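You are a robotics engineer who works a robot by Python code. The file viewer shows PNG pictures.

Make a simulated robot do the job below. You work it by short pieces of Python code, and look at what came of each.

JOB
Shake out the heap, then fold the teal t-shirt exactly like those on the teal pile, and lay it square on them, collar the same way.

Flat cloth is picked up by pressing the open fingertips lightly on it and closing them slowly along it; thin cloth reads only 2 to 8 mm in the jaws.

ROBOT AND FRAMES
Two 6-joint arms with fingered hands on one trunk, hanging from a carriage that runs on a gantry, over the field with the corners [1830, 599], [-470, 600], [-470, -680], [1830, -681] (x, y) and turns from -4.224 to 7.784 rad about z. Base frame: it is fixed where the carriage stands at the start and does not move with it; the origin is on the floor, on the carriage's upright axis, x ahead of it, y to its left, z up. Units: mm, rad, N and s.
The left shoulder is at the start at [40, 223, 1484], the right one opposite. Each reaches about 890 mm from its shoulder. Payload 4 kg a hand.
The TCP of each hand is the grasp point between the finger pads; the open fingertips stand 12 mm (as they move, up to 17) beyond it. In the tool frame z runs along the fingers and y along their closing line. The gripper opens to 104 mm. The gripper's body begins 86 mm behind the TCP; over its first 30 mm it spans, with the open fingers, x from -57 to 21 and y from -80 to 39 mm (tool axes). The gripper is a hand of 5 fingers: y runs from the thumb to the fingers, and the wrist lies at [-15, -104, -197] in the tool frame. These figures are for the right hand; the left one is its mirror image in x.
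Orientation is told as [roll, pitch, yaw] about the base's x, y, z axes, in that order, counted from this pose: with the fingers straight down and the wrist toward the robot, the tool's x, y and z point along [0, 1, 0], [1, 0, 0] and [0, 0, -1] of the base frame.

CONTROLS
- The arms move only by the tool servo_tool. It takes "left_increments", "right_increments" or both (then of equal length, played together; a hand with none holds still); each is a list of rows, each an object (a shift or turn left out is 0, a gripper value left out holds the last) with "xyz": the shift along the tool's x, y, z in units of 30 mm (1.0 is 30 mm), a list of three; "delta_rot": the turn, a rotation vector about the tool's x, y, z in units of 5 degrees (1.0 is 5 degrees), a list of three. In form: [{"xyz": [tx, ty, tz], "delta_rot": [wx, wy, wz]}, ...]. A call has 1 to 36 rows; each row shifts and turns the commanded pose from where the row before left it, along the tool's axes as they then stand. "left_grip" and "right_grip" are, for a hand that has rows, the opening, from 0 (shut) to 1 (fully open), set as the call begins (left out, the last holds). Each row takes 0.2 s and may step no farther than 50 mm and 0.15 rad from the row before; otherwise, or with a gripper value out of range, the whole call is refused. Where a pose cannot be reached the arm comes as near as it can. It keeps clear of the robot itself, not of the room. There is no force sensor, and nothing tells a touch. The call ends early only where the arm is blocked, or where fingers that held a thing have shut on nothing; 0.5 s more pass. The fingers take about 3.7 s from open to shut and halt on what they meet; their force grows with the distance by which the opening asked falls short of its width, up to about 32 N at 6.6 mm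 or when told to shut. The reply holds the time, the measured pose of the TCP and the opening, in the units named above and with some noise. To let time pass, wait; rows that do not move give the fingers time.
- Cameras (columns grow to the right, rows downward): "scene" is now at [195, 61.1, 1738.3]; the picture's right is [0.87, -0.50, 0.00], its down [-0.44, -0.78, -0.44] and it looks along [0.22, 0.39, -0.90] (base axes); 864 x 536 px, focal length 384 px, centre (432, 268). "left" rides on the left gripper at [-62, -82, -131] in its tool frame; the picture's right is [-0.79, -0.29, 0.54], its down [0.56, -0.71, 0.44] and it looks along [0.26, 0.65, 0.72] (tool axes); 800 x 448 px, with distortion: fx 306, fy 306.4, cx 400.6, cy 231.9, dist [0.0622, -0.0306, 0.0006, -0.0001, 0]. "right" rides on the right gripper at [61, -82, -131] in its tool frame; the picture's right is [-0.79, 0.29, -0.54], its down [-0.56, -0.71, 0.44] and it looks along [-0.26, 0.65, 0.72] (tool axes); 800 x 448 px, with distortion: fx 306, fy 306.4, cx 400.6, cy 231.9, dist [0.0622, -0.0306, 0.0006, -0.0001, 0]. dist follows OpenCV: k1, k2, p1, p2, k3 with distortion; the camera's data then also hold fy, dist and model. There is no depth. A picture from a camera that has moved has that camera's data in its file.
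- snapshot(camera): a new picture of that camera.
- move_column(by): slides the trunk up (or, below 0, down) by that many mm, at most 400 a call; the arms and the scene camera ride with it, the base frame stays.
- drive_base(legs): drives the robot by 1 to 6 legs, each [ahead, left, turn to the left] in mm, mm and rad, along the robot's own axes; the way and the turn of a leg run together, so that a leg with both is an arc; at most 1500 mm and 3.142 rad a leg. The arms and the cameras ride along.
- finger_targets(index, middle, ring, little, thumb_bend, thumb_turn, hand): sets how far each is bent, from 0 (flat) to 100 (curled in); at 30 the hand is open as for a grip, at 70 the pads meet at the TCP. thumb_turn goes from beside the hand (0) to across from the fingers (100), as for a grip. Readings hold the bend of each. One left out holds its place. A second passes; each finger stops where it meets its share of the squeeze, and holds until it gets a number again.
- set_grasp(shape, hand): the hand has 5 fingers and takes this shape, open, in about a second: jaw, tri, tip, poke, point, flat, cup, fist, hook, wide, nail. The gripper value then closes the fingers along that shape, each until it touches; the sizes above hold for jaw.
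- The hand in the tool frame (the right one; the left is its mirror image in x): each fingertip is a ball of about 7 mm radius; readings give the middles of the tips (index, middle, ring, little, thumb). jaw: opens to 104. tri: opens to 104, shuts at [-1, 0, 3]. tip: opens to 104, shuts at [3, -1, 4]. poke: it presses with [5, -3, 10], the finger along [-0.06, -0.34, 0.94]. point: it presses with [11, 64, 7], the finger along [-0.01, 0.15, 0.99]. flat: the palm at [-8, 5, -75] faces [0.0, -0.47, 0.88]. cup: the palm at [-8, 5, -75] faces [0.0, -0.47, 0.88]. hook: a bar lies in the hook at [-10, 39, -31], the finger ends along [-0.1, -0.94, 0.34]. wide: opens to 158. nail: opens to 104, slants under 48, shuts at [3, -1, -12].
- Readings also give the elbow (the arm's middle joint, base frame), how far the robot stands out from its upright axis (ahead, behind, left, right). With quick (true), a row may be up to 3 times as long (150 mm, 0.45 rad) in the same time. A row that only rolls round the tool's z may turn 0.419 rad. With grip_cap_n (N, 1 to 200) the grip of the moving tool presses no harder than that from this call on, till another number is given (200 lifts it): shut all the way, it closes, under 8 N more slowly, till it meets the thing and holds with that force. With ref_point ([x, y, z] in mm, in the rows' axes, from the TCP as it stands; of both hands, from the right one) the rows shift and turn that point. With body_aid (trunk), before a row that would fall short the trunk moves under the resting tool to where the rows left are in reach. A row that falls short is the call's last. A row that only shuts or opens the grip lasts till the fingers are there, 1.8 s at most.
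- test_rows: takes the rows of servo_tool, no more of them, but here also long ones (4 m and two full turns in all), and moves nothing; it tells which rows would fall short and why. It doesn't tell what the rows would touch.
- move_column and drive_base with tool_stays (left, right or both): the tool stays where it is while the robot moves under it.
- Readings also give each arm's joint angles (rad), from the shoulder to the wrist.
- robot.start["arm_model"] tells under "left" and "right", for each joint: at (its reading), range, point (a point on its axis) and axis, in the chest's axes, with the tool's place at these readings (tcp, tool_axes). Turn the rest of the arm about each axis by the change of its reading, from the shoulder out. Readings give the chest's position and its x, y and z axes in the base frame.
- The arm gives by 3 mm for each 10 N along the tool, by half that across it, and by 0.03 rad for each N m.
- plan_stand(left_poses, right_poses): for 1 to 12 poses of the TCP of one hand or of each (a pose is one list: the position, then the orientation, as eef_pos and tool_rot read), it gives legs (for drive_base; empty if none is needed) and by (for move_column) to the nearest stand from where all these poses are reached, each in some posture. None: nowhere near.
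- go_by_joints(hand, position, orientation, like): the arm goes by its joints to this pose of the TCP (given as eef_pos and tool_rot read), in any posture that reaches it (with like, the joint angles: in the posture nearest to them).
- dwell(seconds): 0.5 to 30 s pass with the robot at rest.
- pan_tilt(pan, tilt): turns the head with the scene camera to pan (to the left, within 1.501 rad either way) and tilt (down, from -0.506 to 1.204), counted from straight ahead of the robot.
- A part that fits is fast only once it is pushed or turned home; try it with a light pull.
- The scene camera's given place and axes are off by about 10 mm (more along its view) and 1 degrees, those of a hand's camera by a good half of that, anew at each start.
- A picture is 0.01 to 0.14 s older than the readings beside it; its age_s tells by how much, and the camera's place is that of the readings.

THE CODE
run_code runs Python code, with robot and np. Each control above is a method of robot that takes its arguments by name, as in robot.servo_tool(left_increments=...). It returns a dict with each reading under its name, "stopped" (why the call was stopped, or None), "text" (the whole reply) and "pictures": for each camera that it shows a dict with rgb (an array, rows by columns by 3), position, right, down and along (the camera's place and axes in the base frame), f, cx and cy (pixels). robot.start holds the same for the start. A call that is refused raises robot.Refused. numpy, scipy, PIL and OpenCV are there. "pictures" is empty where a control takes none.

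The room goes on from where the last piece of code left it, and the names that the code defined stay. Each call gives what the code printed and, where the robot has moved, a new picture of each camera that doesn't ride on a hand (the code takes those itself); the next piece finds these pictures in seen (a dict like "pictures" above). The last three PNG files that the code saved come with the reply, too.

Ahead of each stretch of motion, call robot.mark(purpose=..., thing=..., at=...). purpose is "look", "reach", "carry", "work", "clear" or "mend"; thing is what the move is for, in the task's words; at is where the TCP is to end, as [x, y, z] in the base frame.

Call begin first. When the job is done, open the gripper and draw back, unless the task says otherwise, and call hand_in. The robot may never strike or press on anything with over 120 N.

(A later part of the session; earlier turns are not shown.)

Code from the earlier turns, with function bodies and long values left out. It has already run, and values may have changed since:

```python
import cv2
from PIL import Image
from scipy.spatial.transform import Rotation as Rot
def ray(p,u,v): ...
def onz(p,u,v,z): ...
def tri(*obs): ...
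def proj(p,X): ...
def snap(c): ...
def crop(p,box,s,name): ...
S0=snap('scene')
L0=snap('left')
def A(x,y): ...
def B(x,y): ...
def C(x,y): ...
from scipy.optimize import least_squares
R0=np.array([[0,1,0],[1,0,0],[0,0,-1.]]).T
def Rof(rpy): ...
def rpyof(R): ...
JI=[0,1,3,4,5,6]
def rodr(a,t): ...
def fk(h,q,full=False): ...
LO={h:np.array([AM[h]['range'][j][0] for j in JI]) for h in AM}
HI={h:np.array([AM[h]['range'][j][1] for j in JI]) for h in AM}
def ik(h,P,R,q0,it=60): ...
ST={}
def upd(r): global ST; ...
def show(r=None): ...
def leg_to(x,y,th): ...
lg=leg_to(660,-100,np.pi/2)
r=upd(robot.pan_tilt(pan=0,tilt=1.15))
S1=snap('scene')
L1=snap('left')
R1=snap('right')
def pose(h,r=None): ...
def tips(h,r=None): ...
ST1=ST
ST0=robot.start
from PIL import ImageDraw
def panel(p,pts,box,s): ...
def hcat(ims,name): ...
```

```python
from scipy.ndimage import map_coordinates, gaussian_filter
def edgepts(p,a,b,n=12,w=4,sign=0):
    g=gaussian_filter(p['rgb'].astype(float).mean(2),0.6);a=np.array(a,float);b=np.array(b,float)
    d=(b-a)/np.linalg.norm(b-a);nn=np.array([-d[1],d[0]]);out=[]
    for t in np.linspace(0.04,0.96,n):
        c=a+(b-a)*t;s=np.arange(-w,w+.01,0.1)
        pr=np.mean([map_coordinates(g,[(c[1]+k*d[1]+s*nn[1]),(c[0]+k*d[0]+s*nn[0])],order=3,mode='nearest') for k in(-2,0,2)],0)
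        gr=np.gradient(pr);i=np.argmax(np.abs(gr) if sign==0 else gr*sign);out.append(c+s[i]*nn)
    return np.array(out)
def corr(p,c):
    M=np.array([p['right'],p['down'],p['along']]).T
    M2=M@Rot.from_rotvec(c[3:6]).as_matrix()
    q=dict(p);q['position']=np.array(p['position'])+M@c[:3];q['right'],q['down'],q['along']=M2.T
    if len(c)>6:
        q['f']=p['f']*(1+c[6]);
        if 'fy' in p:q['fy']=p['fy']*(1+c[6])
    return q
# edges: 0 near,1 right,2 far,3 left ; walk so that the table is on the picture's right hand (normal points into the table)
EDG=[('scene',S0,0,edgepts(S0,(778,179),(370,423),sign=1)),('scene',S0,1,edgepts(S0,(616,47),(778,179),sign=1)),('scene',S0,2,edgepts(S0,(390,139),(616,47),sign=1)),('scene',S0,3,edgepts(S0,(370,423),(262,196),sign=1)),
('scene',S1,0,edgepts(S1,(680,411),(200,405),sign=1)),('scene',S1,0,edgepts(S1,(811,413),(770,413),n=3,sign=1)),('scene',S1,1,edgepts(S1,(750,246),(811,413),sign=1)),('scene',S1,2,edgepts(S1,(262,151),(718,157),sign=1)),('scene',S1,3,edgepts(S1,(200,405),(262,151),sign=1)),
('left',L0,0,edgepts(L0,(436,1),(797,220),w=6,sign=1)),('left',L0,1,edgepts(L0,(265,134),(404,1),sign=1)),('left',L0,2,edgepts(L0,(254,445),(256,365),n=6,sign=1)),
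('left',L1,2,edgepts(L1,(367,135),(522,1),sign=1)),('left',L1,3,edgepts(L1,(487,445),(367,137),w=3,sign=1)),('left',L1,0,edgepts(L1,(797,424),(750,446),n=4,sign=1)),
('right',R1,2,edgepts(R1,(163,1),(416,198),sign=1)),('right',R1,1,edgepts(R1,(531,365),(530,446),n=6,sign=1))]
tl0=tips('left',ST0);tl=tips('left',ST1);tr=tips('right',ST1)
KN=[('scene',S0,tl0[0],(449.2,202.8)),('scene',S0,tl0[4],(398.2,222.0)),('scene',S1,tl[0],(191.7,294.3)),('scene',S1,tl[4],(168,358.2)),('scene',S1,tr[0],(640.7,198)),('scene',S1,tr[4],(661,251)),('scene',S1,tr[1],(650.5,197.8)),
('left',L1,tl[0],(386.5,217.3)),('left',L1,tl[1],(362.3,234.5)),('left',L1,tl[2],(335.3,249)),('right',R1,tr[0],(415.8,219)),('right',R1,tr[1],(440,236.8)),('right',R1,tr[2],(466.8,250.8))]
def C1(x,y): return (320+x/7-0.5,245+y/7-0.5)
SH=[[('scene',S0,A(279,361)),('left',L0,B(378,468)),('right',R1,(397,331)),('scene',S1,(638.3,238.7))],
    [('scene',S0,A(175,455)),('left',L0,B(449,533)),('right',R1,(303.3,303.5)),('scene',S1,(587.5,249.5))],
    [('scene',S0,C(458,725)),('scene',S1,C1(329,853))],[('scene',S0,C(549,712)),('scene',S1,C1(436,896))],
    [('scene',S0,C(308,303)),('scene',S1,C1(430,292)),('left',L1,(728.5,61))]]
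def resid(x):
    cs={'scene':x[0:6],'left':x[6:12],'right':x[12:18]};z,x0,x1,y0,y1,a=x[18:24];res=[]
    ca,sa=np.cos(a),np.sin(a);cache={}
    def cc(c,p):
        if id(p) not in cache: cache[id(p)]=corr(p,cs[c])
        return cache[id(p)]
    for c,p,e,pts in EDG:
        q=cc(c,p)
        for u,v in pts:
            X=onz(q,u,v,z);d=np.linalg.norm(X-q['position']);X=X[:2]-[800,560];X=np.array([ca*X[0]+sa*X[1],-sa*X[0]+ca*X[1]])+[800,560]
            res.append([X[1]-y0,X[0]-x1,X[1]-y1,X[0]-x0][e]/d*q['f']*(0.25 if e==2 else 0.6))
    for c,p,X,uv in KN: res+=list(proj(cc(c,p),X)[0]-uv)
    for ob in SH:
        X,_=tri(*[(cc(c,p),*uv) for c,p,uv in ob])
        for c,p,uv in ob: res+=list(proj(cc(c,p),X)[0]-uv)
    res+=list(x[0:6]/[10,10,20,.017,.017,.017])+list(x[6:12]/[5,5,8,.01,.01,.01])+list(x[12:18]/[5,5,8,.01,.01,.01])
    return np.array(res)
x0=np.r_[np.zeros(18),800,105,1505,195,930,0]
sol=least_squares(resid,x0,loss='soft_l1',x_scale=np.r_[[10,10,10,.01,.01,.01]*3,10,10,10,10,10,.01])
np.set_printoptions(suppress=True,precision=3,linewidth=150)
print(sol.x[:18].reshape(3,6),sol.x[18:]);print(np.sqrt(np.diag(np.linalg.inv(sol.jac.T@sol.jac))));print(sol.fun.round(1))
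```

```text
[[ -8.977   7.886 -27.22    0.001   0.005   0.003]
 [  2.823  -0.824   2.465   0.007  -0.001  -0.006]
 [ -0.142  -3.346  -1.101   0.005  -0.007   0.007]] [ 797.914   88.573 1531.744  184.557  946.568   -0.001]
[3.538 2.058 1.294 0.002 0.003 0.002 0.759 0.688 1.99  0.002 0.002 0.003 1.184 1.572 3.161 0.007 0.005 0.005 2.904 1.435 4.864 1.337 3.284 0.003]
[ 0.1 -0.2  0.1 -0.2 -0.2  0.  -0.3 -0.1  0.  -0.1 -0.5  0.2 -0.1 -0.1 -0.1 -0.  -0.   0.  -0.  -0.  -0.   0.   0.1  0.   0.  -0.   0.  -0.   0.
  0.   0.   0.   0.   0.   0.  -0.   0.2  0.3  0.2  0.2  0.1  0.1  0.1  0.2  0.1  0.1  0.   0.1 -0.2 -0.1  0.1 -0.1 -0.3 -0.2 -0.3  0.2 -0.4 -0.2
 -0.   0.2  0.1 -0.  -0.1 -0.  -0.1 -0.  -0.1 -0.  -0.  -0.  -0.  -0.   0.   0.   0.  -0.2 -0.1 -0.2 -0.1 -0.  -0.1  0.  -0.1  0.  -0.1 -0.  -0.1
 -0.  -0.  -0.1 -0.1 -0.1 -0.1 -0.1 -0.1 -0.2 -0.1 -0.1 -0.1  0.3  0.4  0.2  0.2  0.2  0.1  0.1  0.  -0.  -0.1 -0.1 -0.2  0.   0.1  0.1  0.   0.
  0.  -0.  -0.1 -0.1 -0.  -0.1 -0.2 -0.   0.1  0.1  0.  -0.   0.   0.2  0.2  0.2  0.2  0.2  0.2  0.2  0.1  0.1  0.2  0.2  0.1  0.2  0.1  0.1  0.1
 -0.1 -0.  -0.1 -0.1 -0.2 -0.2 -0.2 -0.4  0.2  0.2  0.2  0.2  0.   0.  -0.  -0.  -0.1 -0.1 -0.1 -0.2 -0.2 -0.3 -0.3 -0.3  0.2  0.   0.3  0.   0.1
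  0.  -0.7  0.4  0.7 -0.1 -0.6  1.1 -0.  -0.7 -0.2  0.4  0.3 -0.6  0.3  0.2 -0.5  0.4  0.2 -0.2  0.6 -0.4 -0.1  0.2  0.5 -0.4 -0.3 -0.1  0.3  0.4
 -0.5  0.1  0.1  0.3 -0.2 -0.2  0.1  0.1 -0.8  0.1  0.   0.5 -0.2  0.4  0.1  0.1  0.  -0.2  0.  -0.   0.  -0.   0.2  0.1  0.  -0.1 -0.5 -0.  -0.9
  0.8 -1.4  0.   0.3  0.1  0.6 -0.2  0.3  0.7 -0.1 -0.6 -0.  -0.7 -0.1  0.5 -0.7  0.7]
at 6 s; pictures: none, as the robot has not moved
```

```python
CAL={'scene':sol.x[0:6].copy(),'left':sol.x[6:12].copy(),'right':sol.x[12:18].copy()};TZ=798.
def cam(c,n=1):
    p=snap(c)
    if n>1:
        a=p['rgb'].astype(float)
        for i in range(n-1): a+=snap(c)['rgb']
        p=dict(p);p['rgb']=(a/n).round().astype(np.uint8)
    q=corr(p,CAL[c]);q['raw']=p;return q
def bright(a,g=0.7,k=1.15): return np.clip((a.astype(float)/255)**g*255*k,0,255).astype(np.uint8)
def ortho(p,z=None,box=(50,1100,130,980),s=1.2,name='o.png',grid=100,pts=None,g=0.7,k=1.15):
    z=TZ+3 if z is None else z
    xs=np.arange(box[0],box[1],1/s);ys=np.arange(box[3],box[2],-1/s);X,Y=np.meshgrid(xs,ys)
    W=np.stack([X.ravel(),Y.ravel(),np.full(X.size,z)],1)
    uv=proj(p,W).astype(np.float32);uv[(W-p['position'])@p['along']<30]=-100
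    a=cv2.remap(p['rgb'],uv[:,0].reshape(X.shape),uv[:,1].reshape(X.shape),cv2.INTER_CUBIC)
    im=Image.fromarray(bright(a,g,k));d=ImageDraw.Draw(im,'RGBA')
    if grid:
        for x in range(int(np.ceil(box[0]/grid))*grid,int(box[1]),grid):
            d.line([((x-box[0])*s,0),((x-box[0])*s,im.height)],fill=(255,255,0,55));d.text(((x-box[0])*s+2,2),str(x),fill=(255,0,0,255))
        for y in range(int(np.ceil(box[2]/grid))*grid,int(box[3]),grid):
            d.line([(0,(box[3]-y)*s),(im.width,(box[3]-y)*s)],fill=(255,255,0,55));d.text((2,(box[3]-y)*s),str(y),fill=(255,0,0,255))
    if pts is not None:
        for P in pts:
            x=(P[0]-box[0])*s;y=(box[3]-P[1])*s;d.ellipse([x-3,y-3,x+3,y+3],fill=(255,0,0,255))
    if name: im.save(name)
    return im
cS0=corr(S0,CAL['scene']);cL0=corr(L0,CAL['left']);cR1=corr(R1,CAL['right']);cL1=corr(L1,CAL['left']);cS1=cam('scene',4)
for ob in SH: print(tri(*[(corr(p,CAL[c]),*uv) for c,p,uv in ob]))
for n,a,b in [('cornerR',(720,555),(672,57)),('cornerL',(535,762),(884,92)),('botL',(487,782),(908,168)),('shR',(365,336),(372,402))]:
    print(n,tri((cS0,*A(*a)),(cL0,*B(*b))))
bx=(920,1400,170,700)
hcat([ortho(cS0,845,bx,1.5,None,50),ortho(cS1,845,bx,1.5,None,50)],'a.png')
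crop({'rgb':bright(cS1['rgb'],0.55,1.2)},(555,225,705,400),6,'b.png')
crop({'rgb':bright(L0['rgb'],0.5,1.3)},(310,0,470,155),7,'c.png')
```

```text
(array([1194.884,  623.373,  838.097]), [1.63878020010688, 1.3864714876640858, 0.3955223061249613, 0.810551911448499])
(array([1049.826,  585.582,  840.439]), [0.32826743052100843, 1.8640407705932829, 0.6031467856686712, 1.184075029749856])
(array([477.398, 277.671, 807.241]), [0.3629835046348891, 0.3629835046349514])
(array([515.541, 263.228, 806.779]), [0.002414289880516225, 0.0024142898804251386])
(array([508.485, 460.487, 875.177]), [0.5041247164621363, 0.10507927320063265, 0.40351469714942056])
cornerR (array([1336.412,  294.745,  849.45 ]), [0.14362438658953236, 0.14362438658960755])
cornerL (array([1079.965,  231.899,  846.623]), [3.25082214439276, 3.250822144392571])
botL (array([1069.046,  241.636,  810.86 ]), [0.5490316266375744, 0.5490316266376])
shR (array([1270.541,  607.887,  844.08 ]), [0.13900814210480852, 0.13900814210476597])
at 6 s; pictures: a.png, b.png, c.png
```

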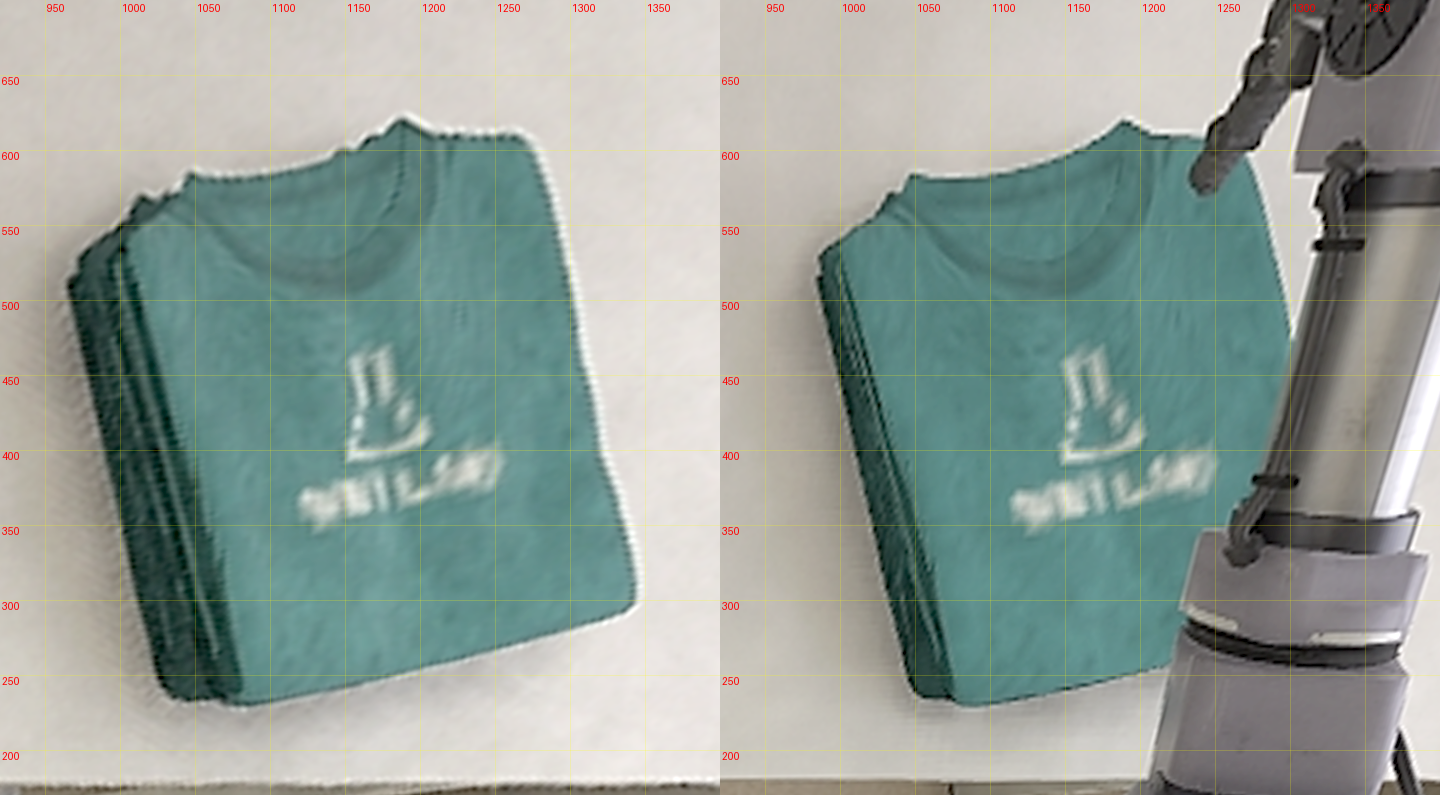

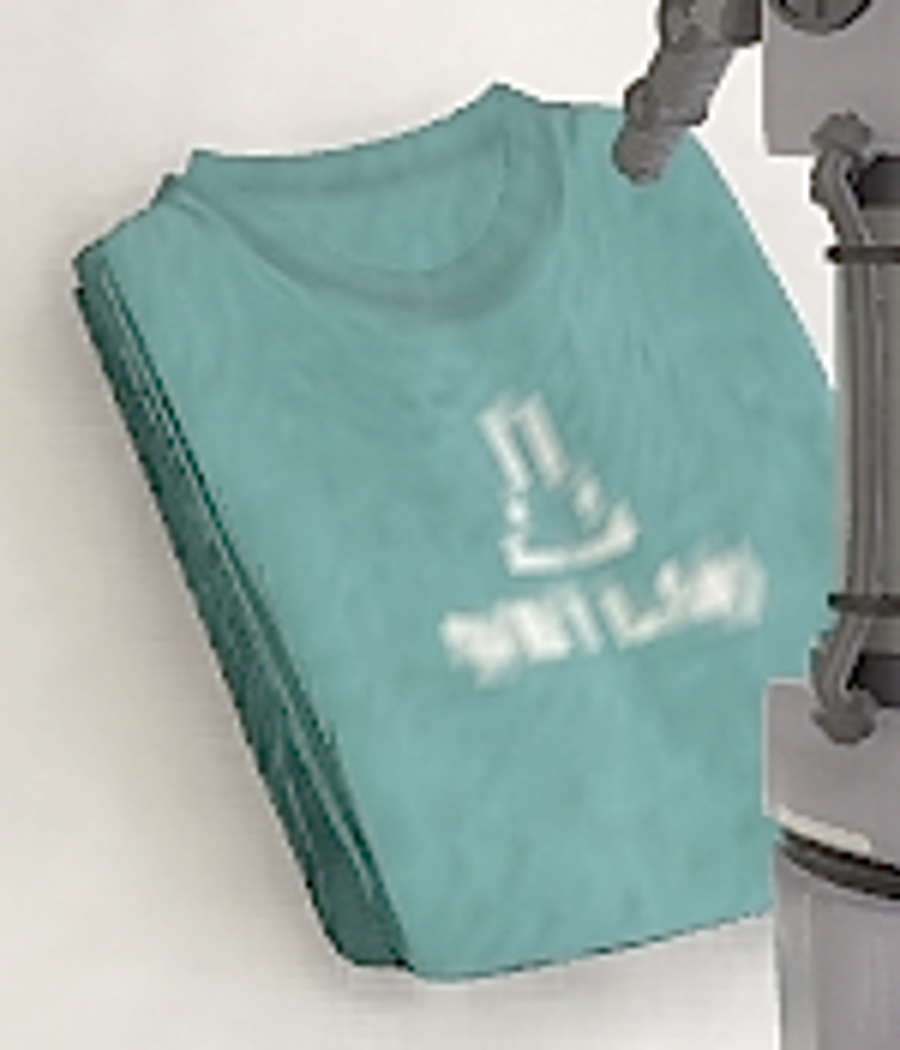

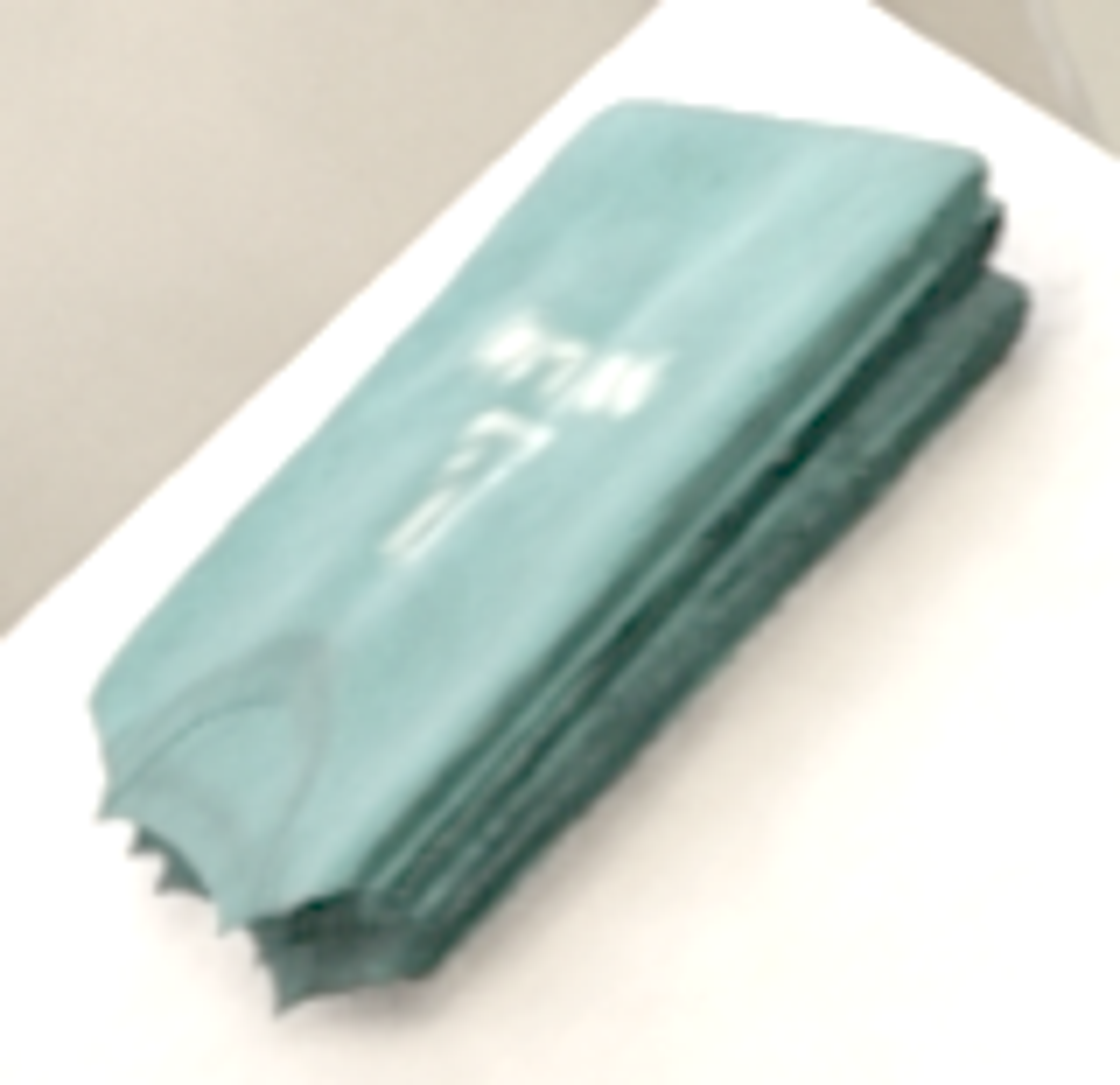

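```python
crop({'rgb':bright(L0['rgb'],0.6,1.3)},(410,150,660,345),5,'a.png')
ortho(cS1,812,(380,660,220,560),3.2,'b.png',50,g=0.6,k=1.3)
crop({'rgb':bright(L1['rgb'],0.6,1.3)},(650,0,800,240),4,'c.png')
```

```text
at 6 s; pictures: a.png, b.png, c.png
```

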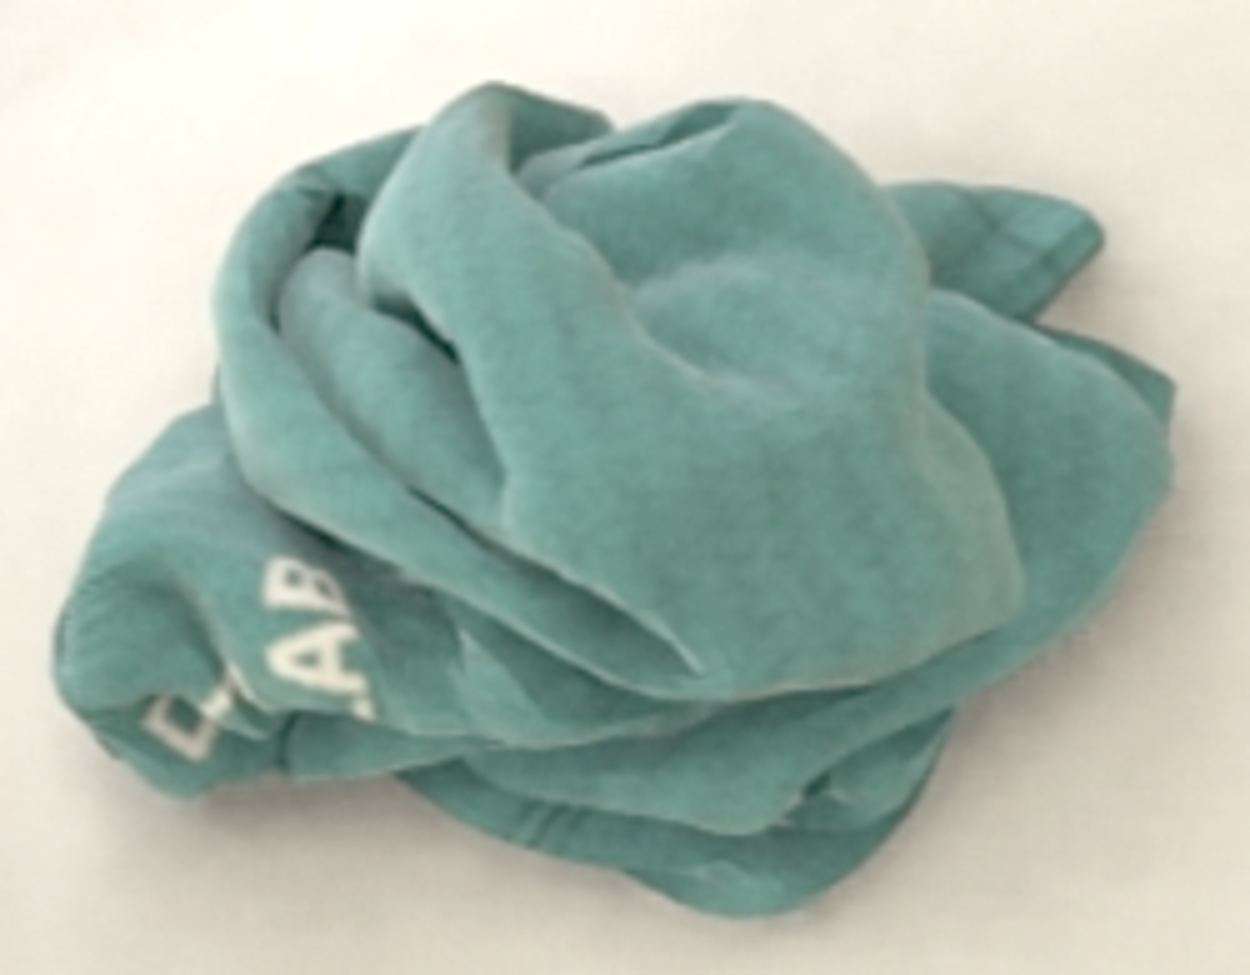

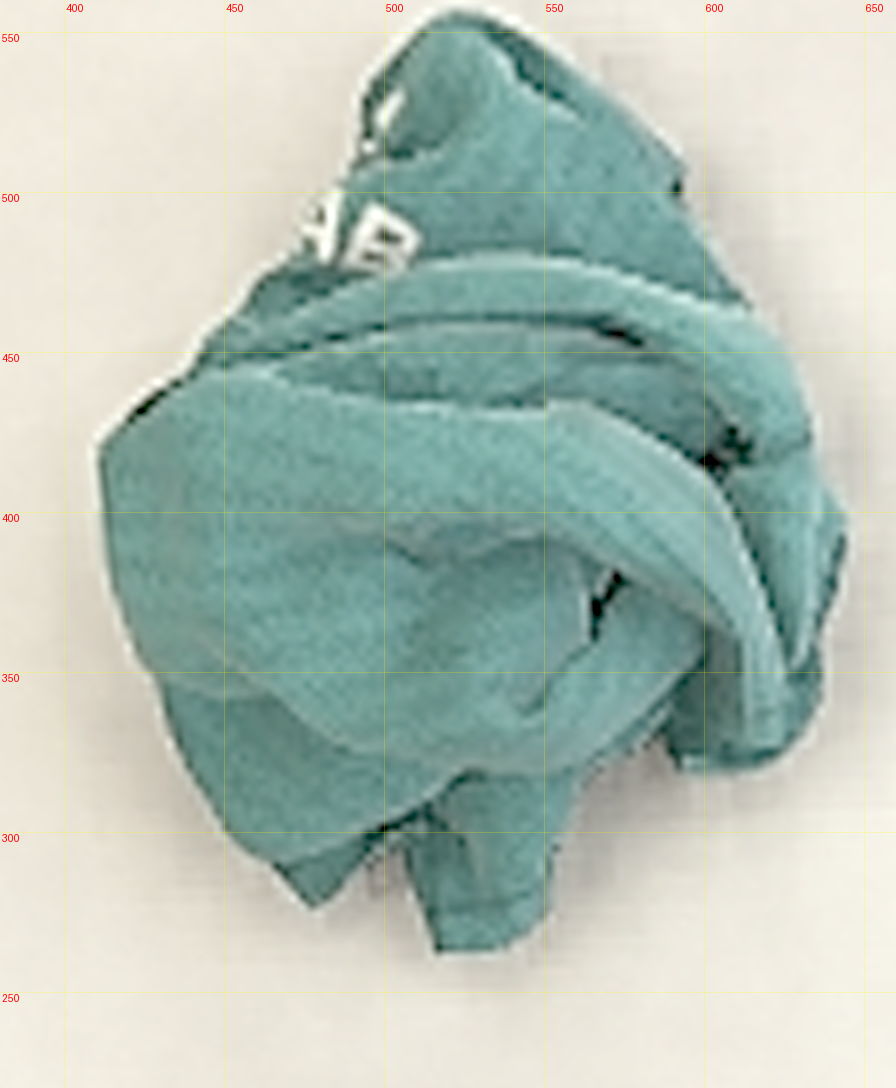

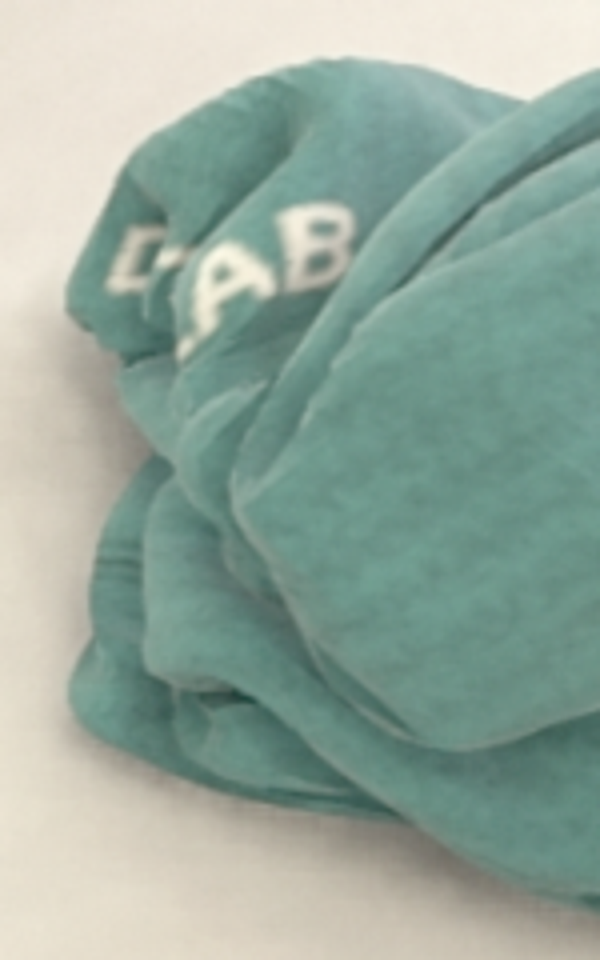

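```python
from scipy.spatial.transform import Slerp
from scipy.interpolate import PchipInterpolator
def chest(r=None):
    r=r or ST
    return np.array(r['chest position'],float),np.array(r['chest axes'],float).T
def qnow(h): return np.array([ST[h+'_joint angles'][j] for j in JI])
def ori(h,yaw,lift=0.,side=0.):
    """yaw: base heading of tool y (thumb to fingers); lift: fingers tipped up toward that heading; side: lean about that heading"""
    return Rot.from_euler('z',yaw).as_matrix()@Rot.from_euler('x',side).as_matrix()@Rot.from_euler('y',-lift).as_matrix()@R0
def dense(start,wps,ts=None,N=400):
    Ps=np.array([start[0]]+[np.array(w[0],float) for w in wps]);Rs=[start[1]]
    for w in wps: Rs.append(Rs[-1] if w[1] is None else w[1])
    if ts is None:
        d=[max(np.linalg.norm(Ps[i+1]-Ps[i]),300*Rot.from_matrix(Rs[i+1]@Rs[i].T).magnitude(),1e-3) for i in range(len(wps))]
        ts=np.r_[0,np.cumsum(d)]
    ts=np.array(ts,float)/ts[-1];t=np.linspace(0,1,N)
    return PchipInterpolator(ts,Ps)(t),Slerp(ts,Rot.from_matrix(np.array(Rs)))(t)
def mkpath(wp,step=45,rstep=0.135,end=None,ts=None,start=None,first=None):
    """wp: {hand:[(P,R),..]} -> {hand:[(P,R) per row]}; slows to `end` mm a row at the end"""
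    D={h:dense((start or {}).get(h) or pose(h),w,ts) for h,w in wp.items()}
    dl=np.max([np.linalg.norm(np.diff(P,axis=0),axis=1) for P,R in D.values()],0)
    dr=np.max([(R[1:]*R[:-1].inv()).magnitude() for P,R in D.values()],0)
    rem=np.cumsum(dl[::-1])[::-1];st=np.full(len(dl),float(step))
    if end: st=np.minimum(st,end+rem*0.45)
    if first: st=np.minimum(st,first+np.cumsum(dl)*0.45)
    c=np.r_[0,np.cumsum(np.maximum(np.maximum(dl/st,dr/rstep),1e-9))];n=max(1,int(np.ceil(c[-1])))
    idx=np.interp(np.linspace(0,c[-1],n+1)[1:],c,np.arange(len(c)));out={}
    for h,(P,R) in D.items():
        Pi=np.stack([np.interp(idx,np.arange(len(c)),P[:,k]) for k in range(3)],1);Ri=Slerp(np.arange(len(c)),R)(np.clip(idx,0,len(c)-1)).as_matrix()
        out[h]=list(zip(Pi,Ri))
    return out
def torows(start,path):
    P,R=start;rows=[]
    for p,r in path:
        rows.append({'xyz':[float(v) for v in R.T@(p-P)/30],'delta_rot':[float(v) for v in Rot.from_matrix(R.T@r).as_rotvec()/np.radians(5)]});P,R=p,r
    return rows
def chk(path,C=None,q0=None,v=True):
    cp,cR=C or chest();res={}
    for h,pp in path.items():
        q=(q0 or {}).get(h,qnow(h));worst=0;jump=0;mm=9;bad=[]
        for i,(p,r) in enumerate(pp):
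            q2,e=ik(h,cR.T@(p-cp),cR.T@r,q);jump=max(jump,np.abs(q2-q).max());q=q2;worst=max(worst,e);mm=min(mm,(q-LO[h]).min(),(HI[h]-q).min())
            if e>1.5:bad.append(i)
        if v: print(h,len(pp),'rows; worst',round(worst,1),'jump',round(jump,2),'margin',round(mm,2),'bad',bad,'q',q.round(2))
        res[h]=q
    return res
def test(path,start=None):
    r=robot.test_rows(**{h+'_increments':torows(pose(h),p)[:36] for h,p in path.items()});print(r['text'][:700])
def run(path,grip=None,v=True,**kw):
    n=len(next(iter(path.values())));rows={h:torows(pose(h),p) for h,p in path.items()}
    k=int(np.ceil(n/36));m=int(np.ceil(n/k))
    for i in range(0,n,m):
        a={h+'_increments':r[i:i+m] for h,r in rows.items()}
        if grip and i==0:
            for h,g in grip.items(): a[h+'_grip']=g
        r=upd(robot.servo_tool(**a,**kw))
        if r.get('stopped'): print(r['text'][:400]);break
    if v:
        for h,p in path.items():
            P,R=pose(h);print(h,'at',P,'err',(P-p[-1][0]).round(1),round(Rot.from_matrix(R@p[-1][1].T).magnitude(),3),'gap',ST[h+'_finger_gap'],'t',ST['time_s'])
    return not r.get('stopped')
def grip(g,n=1,**kw):
    a={}
    for h,v in g.items(): a[h+'_increments']=[{'xyz':[0,0,0]}]*n;a[h+'_grip']=v
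    r=upd(robot.servo_tool(**a,**kw))
    for h in g: print(h,'gap',r[h+'_finger_gap'],'pos',r[h+'_eef_pos'],'bend',r[h+'_bend'],'t',r['time_s'])
print(tri((cS0,*C(622,527)),(cS1,*C1(720,735))))
Rg=ori('left',0.3)
p1=mkpath({'left':[([520,320,1000],Rg),([612,335,900],Rg)]});q=chk(p1);test(p1)
p2=mkpath({'left':[([612,335,812],Rg)]},start={'left':p1['left'][-1]});q=chk(p2,q0=q)
p3=mkpath({'left':[([600,360,1000],ori('left',0.6,0.2)),([560,480,1480],ori('left',1.1,0.9))]},start={'left':p2['left'][-1]});q=chk(p3,q0=q)
```

```text
(array([611.411, 329.392, 770.801]), [1.4801262880535493, 1.4801262880534456])
left 13 rows; worst 0.1 jump 0.42 margin 0.05 bad [] q [ 0.11 -0.35  1.45  0.28 -1.37 -1.31]
left hand would fall short: row 11, 12, 13 (row 11: the arm would meet the robot's body; short by 42.0 mm and 0.0 rad; another posture of the arm reaches the last pose; with body_aid the robot looks for a place from which the rows are in reach)
left fingertips at the last pose, as now bent (base frame): [[670.0, 342.0, 897.0], [665.0, 362.0, 896.0], [659.0, 382.0, 900.0], [648.0, 404.0, 918.0], [555.0, 318.0, 898.0]]
left 2 rows; worst 0.1 jump 0.22 margin 0.09 bad [] q [ 0.2  -0.27  1.05  0.39 -1.08 -1.41]
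left 16 rows; worst 36.2 jump 0.24 margin 0.0 bad [7, 8, 9, 10, 11, 12, 13, 14, 15] q [ 0.68 -0.4   2.26  0.15 -1.51 -0.39]
at 6 s; pictures: scene
```

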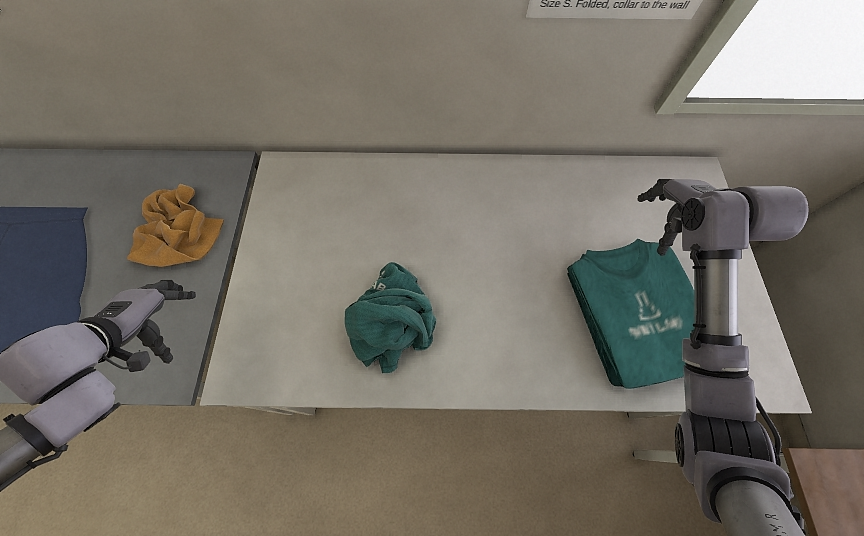

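```python
robot.mark(purpose='reach',thing='hem of the teal t-shirt in the heap',at=[612,335,812])
upd(robot.drive_base(legs=[leg_to(765,-90,np.pi/2)]));show()
Rg=ori('left',0.3)
p1=mkpath({'left':[([520,320,1010],Rg),([610,333,925],Rg)]},end=20);q=chk(p1);test(p1)
```

```text
time_s 7.5; left_eef_pos [290.9, 309.5, 1077.5]; left_tool_rot [0.004, 0.0, 1.569]; left_finger_gap 103.8; right_eef_pos [1186.3, 500.0, 1117.1]; right_tool_rot [0.0, 0.0, 1.573]; right_finger_gap 103.8; robot x, y, heading [757.0, -94.3, 1.569]; chest position [762.3, -92.6, 1484.1]; trunk travel left (down, up) [-657.0, 143.0]; 
left 13 rows; worst 0.2 jump 0.32 margin 0.35 bad [] q [ 0.07 -0.05  1.65  0.56 -1.51 -1.25]
every row is in reach
left fingertips at the last pose, as now bent (base frame): [[669.0, 340.0, 922.0], [663.0, 360.0, 921.0], [657.0, 380.0, 925.0], [646.0, 402.0, 943.0], [554.0, 316.0, 923.0]]
at 8 s; pictures: scene
```

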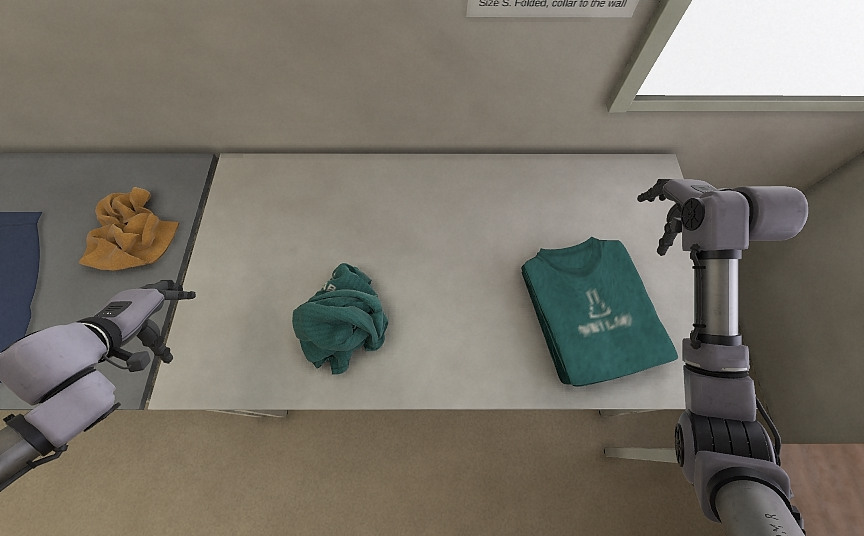

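```python
cS2=cam('scene',4);cR2=cam('right',3)
ortho(cS2,845,(920,1400,170,700),2,'a.png',50)
run(p1,grip={'left':0.65});show()
cL2=cam('left');Image.fromarray(bright(cL2['rgb'])).resize((1200,672),Image.BICUBIC).save('b.png')
print(ST['left_fingertips'])
```

```text
left at [611.  333.  925.2] err [1.  0.  0.2] 0.005 gap 68.2 t 10.6
time_s 10.6; left_eef_pos [611.0, 333.0, 925.2]; left_tool_rot [0.0, 0.004, 0.297]; left_finger_gap 68.2; right_eef_pos [1186.7, 500.1, 1117.1]; right_tool_rot [-0.002, 0.0, 1.573]; right_finger_gap 103.8; robot x, y, heading [760.8, -93.9, 1.571]; chest position [762.7, -92.6, 1484.1]; trunk travel left (down, up) [-657.0, 143.0]; 
[[-9.2, 39.8, 4.0], [9.7, 40.3, 3.8], [29.6, 40.9, 0.2], [52.0, 40.8, -12.2], [0.0, -41.7, 2.8]]
at 11 s; pictures: scene, a.png, b.png
```

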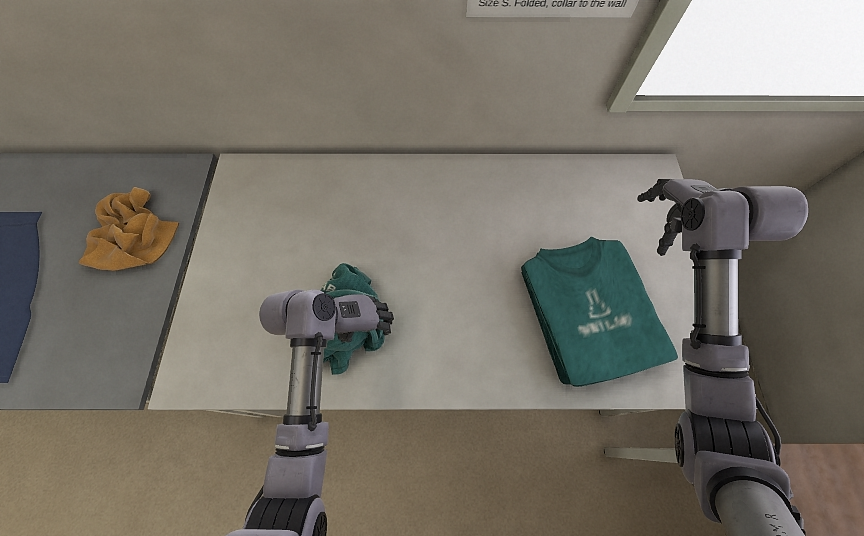

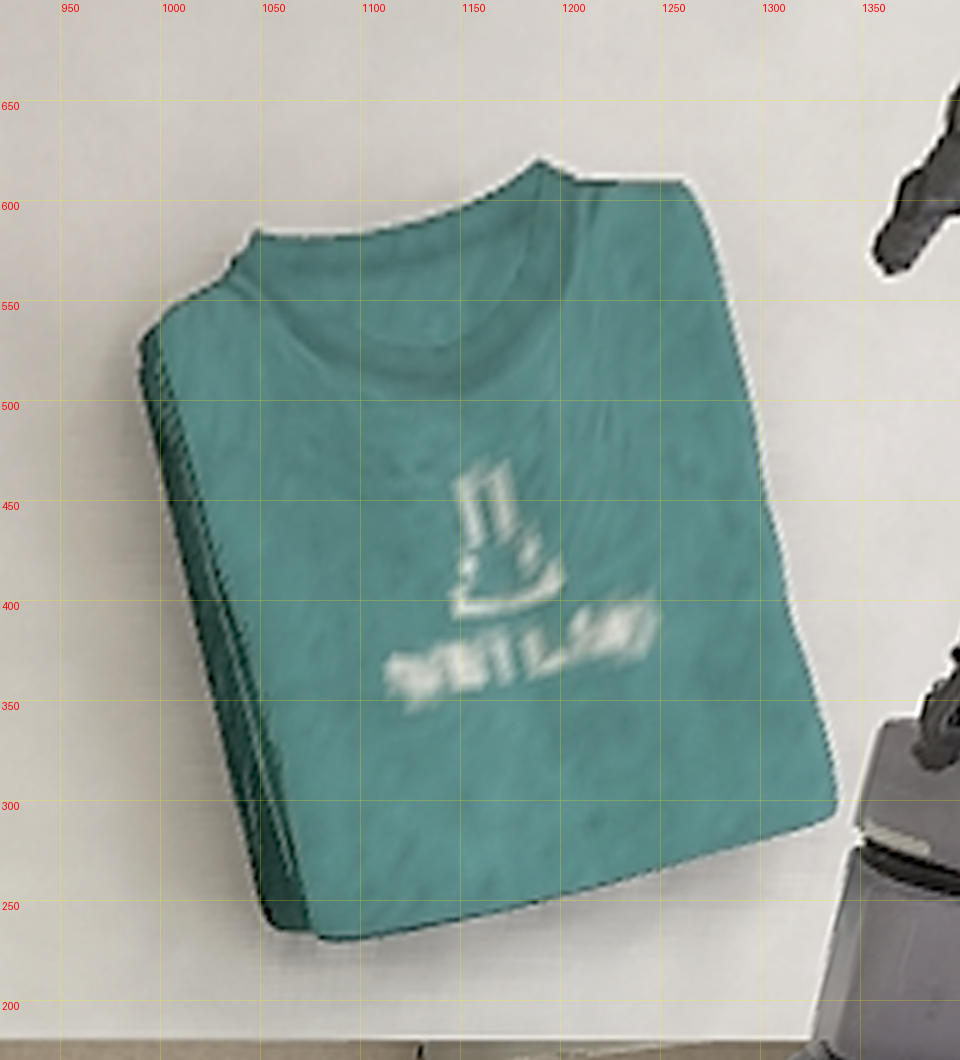

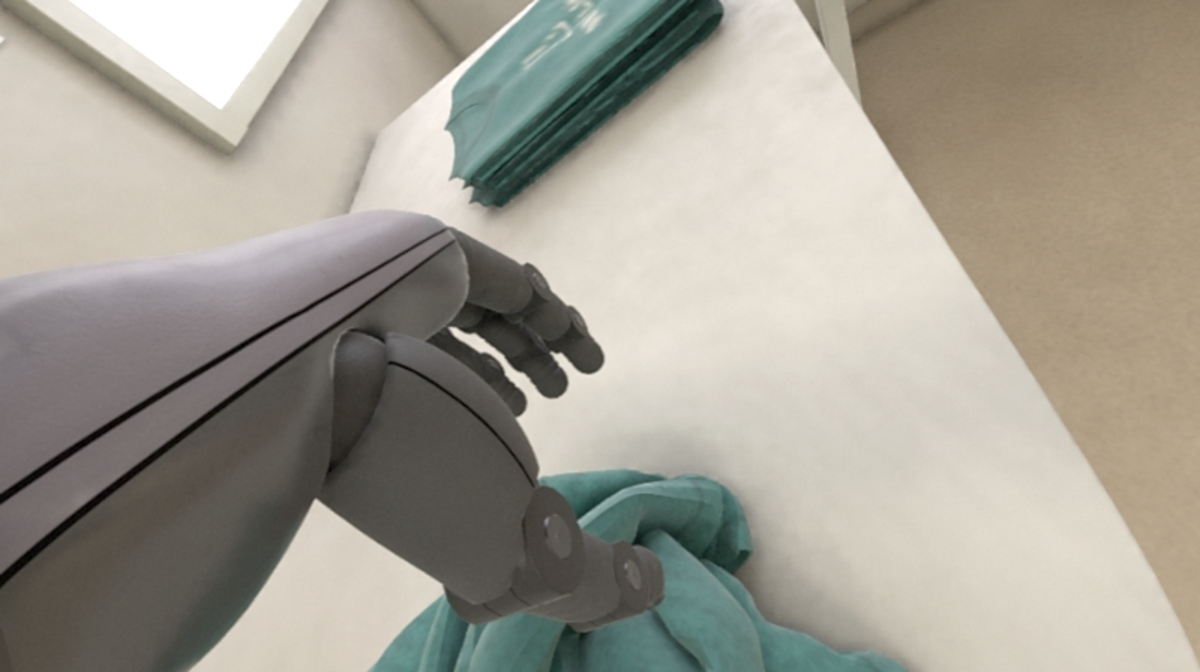

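```python
cL2=cam('left',3)
crop({'rgb':bright(cL2['rgb'],0.55,1.3)},(280,0,500,150),6,'a.png')
hcat([panel(cL2,[[611,333,812],[572,321,809],[650,345,809]],(400,290,540,430),5),panel(cS2,[[611,333,812],[572,321,809],[650,345,809]],(340,305,400,375),10)],'b.png')
print(tri((cL2,490,382),(cS1,*C1(665,733))))
```

```text
(array([588.694, 331.367, 780.724]), [5.889815151527007, 5.889815151527108])
at 11 s; pictures: a.png, b.png
```

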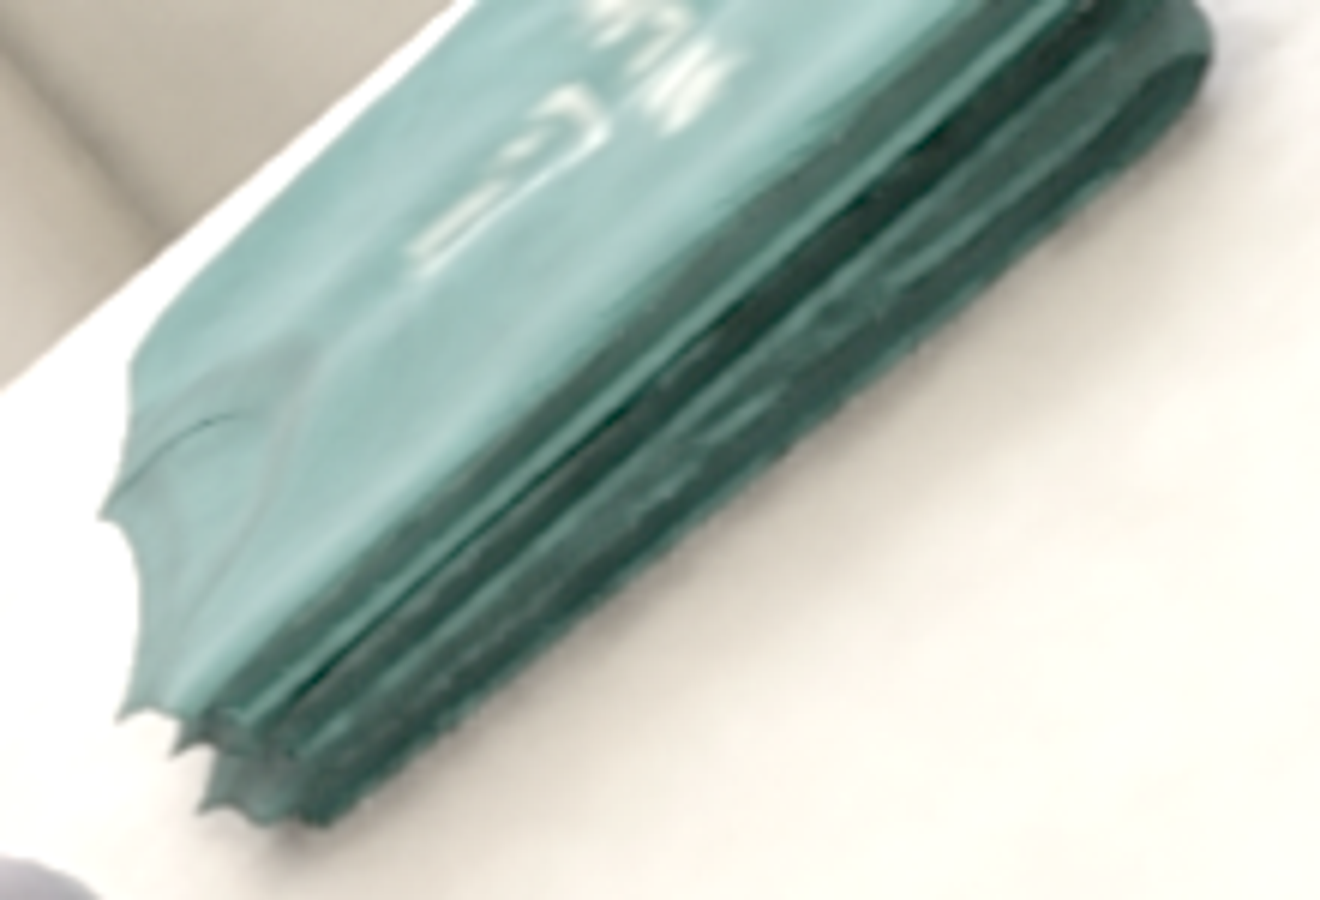

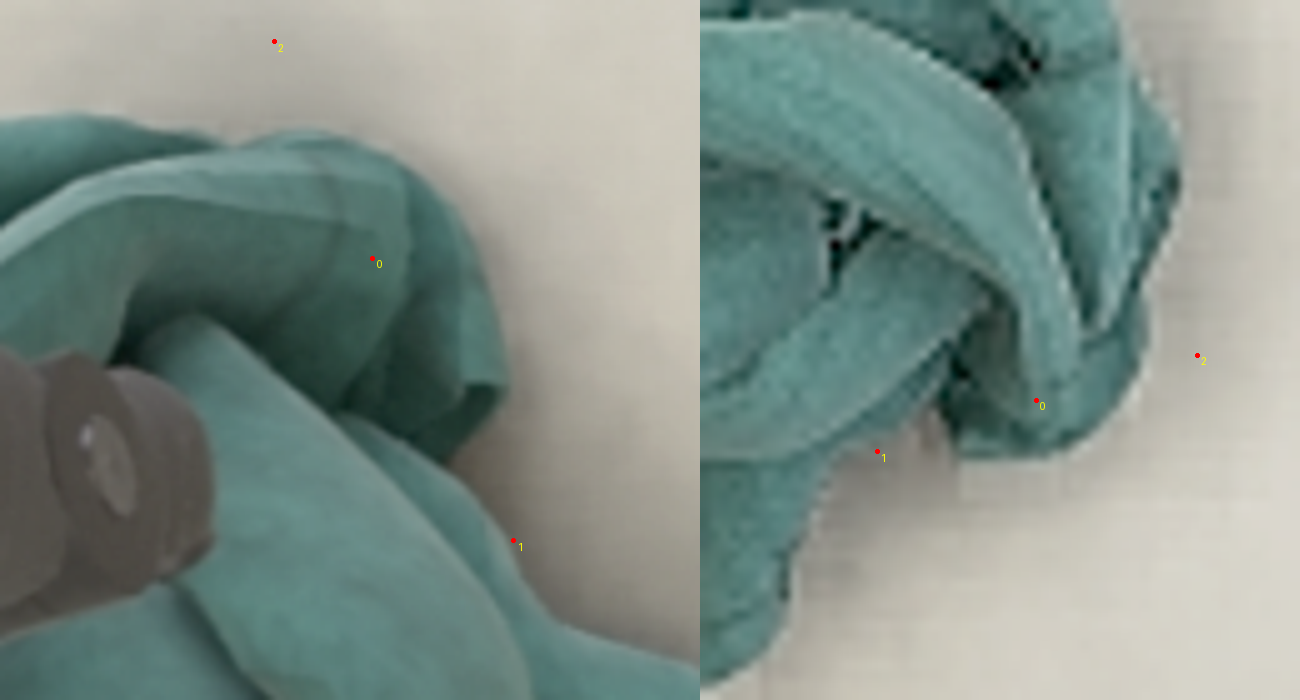

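```python
def PL(x,y,box=(400,290),s=5): return (box[0]+x/s-.5,box[1]+y/s-.5)
print(tri((cL2,*PL(405,185)),(cS2,*PL(355,415,(340,305),10))))
print(tri((cL2,*PL(335,180)),(cS2,*PL(352,382,(340,305),10))))
print(tri((cL2,*PL(500,385)),(cS2,*PL(258,452,(340,305),10))))
print(tri((cL2,*PL(150,180)),(cS2,*PL(325,250,(340,305),10))))
for z in (820,835,850,865,880): print(z,onz(cL2,*PL(335,180),z),onz(cS2,*PL(352,382,(340,305),10),z))
```

```text
(array([617.808, 324.906, 821.861]), [2.2485653971321407, 2.248565397132274])
(array([617.877, 331.64 , 831.075]), [1.5303412743685474, 1.5303412743684324])
(array([591.766, 320.346, 806.175]), [1.1655730533119095, 1.165573053311996])
(array([614.897, 354.73 , 854.058]), [5.413221188623425, 5.413221188623249])
820 [621.439 334.118 820.   ] [615.779 335.746 820.   ]
835 [617.027 328.646 835.   ] [617.974 332.23  835.   ]
850 [612.614 323.174 850.   ] [620.17  328.714 850.   ]
865 [608.201 317.701 865.   ] [622.365 325.198 865.   ]
880 [603.789 312.229 880.   ] [624.56  321.682 880.   ]
at 11 s; pictures: none, as the robot has not moved
```

```python
run(mkpath({'left':[([616,334,824],Rg)]},step=35,end=10),grip={'left':0.45})
grip({'left':0},n=1)
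grip({'left':0},n=2)
c=cam('left');Image.fromarray(bright(c['rgb'])).resize((1200,672),Image.BICUBIC).save('b.png')
p3=mkpath({'left':[([600,370,1000],ori('left',0.6,0.2)),([560,500,1450],ori('left',1.2,0.9))]},first=20);q=chk(p3);test(p3)
```

```text
left at [615.7 334.2 824.1] err [-0.3  0.2  0.1] 0.008 gap 34.1 t 12.1
left gap 12.1 pos [615.9, 334.3, 824.1] bend [70.0, 67.0, 66.0, 67.0, 68.0, 100.0] t 13.1
left gap 3.1 pos [615.9, 334.3, 824.1] bend [70.0, 67.0, 71.0, 71.0, 71.0, 100.0] t 14.0
left 16 rows; worst 0.0 jump 0.15 margin 0.19 bad [] q [ 0.56  0.09  2.27  0.44 -1.29 -0.06]
every row is in reach
left fingertips at the last pose, as now bent (base frame): [[567.0, 507.0, 1453.0], [552.0, 514.0, 1455.0], [535.0, 514.0, 1452.0], [515.0, 511.0, 1461.0], [559.0, 501.0, 1452.0]]
at 14 s; pictures: scene, b.png
```

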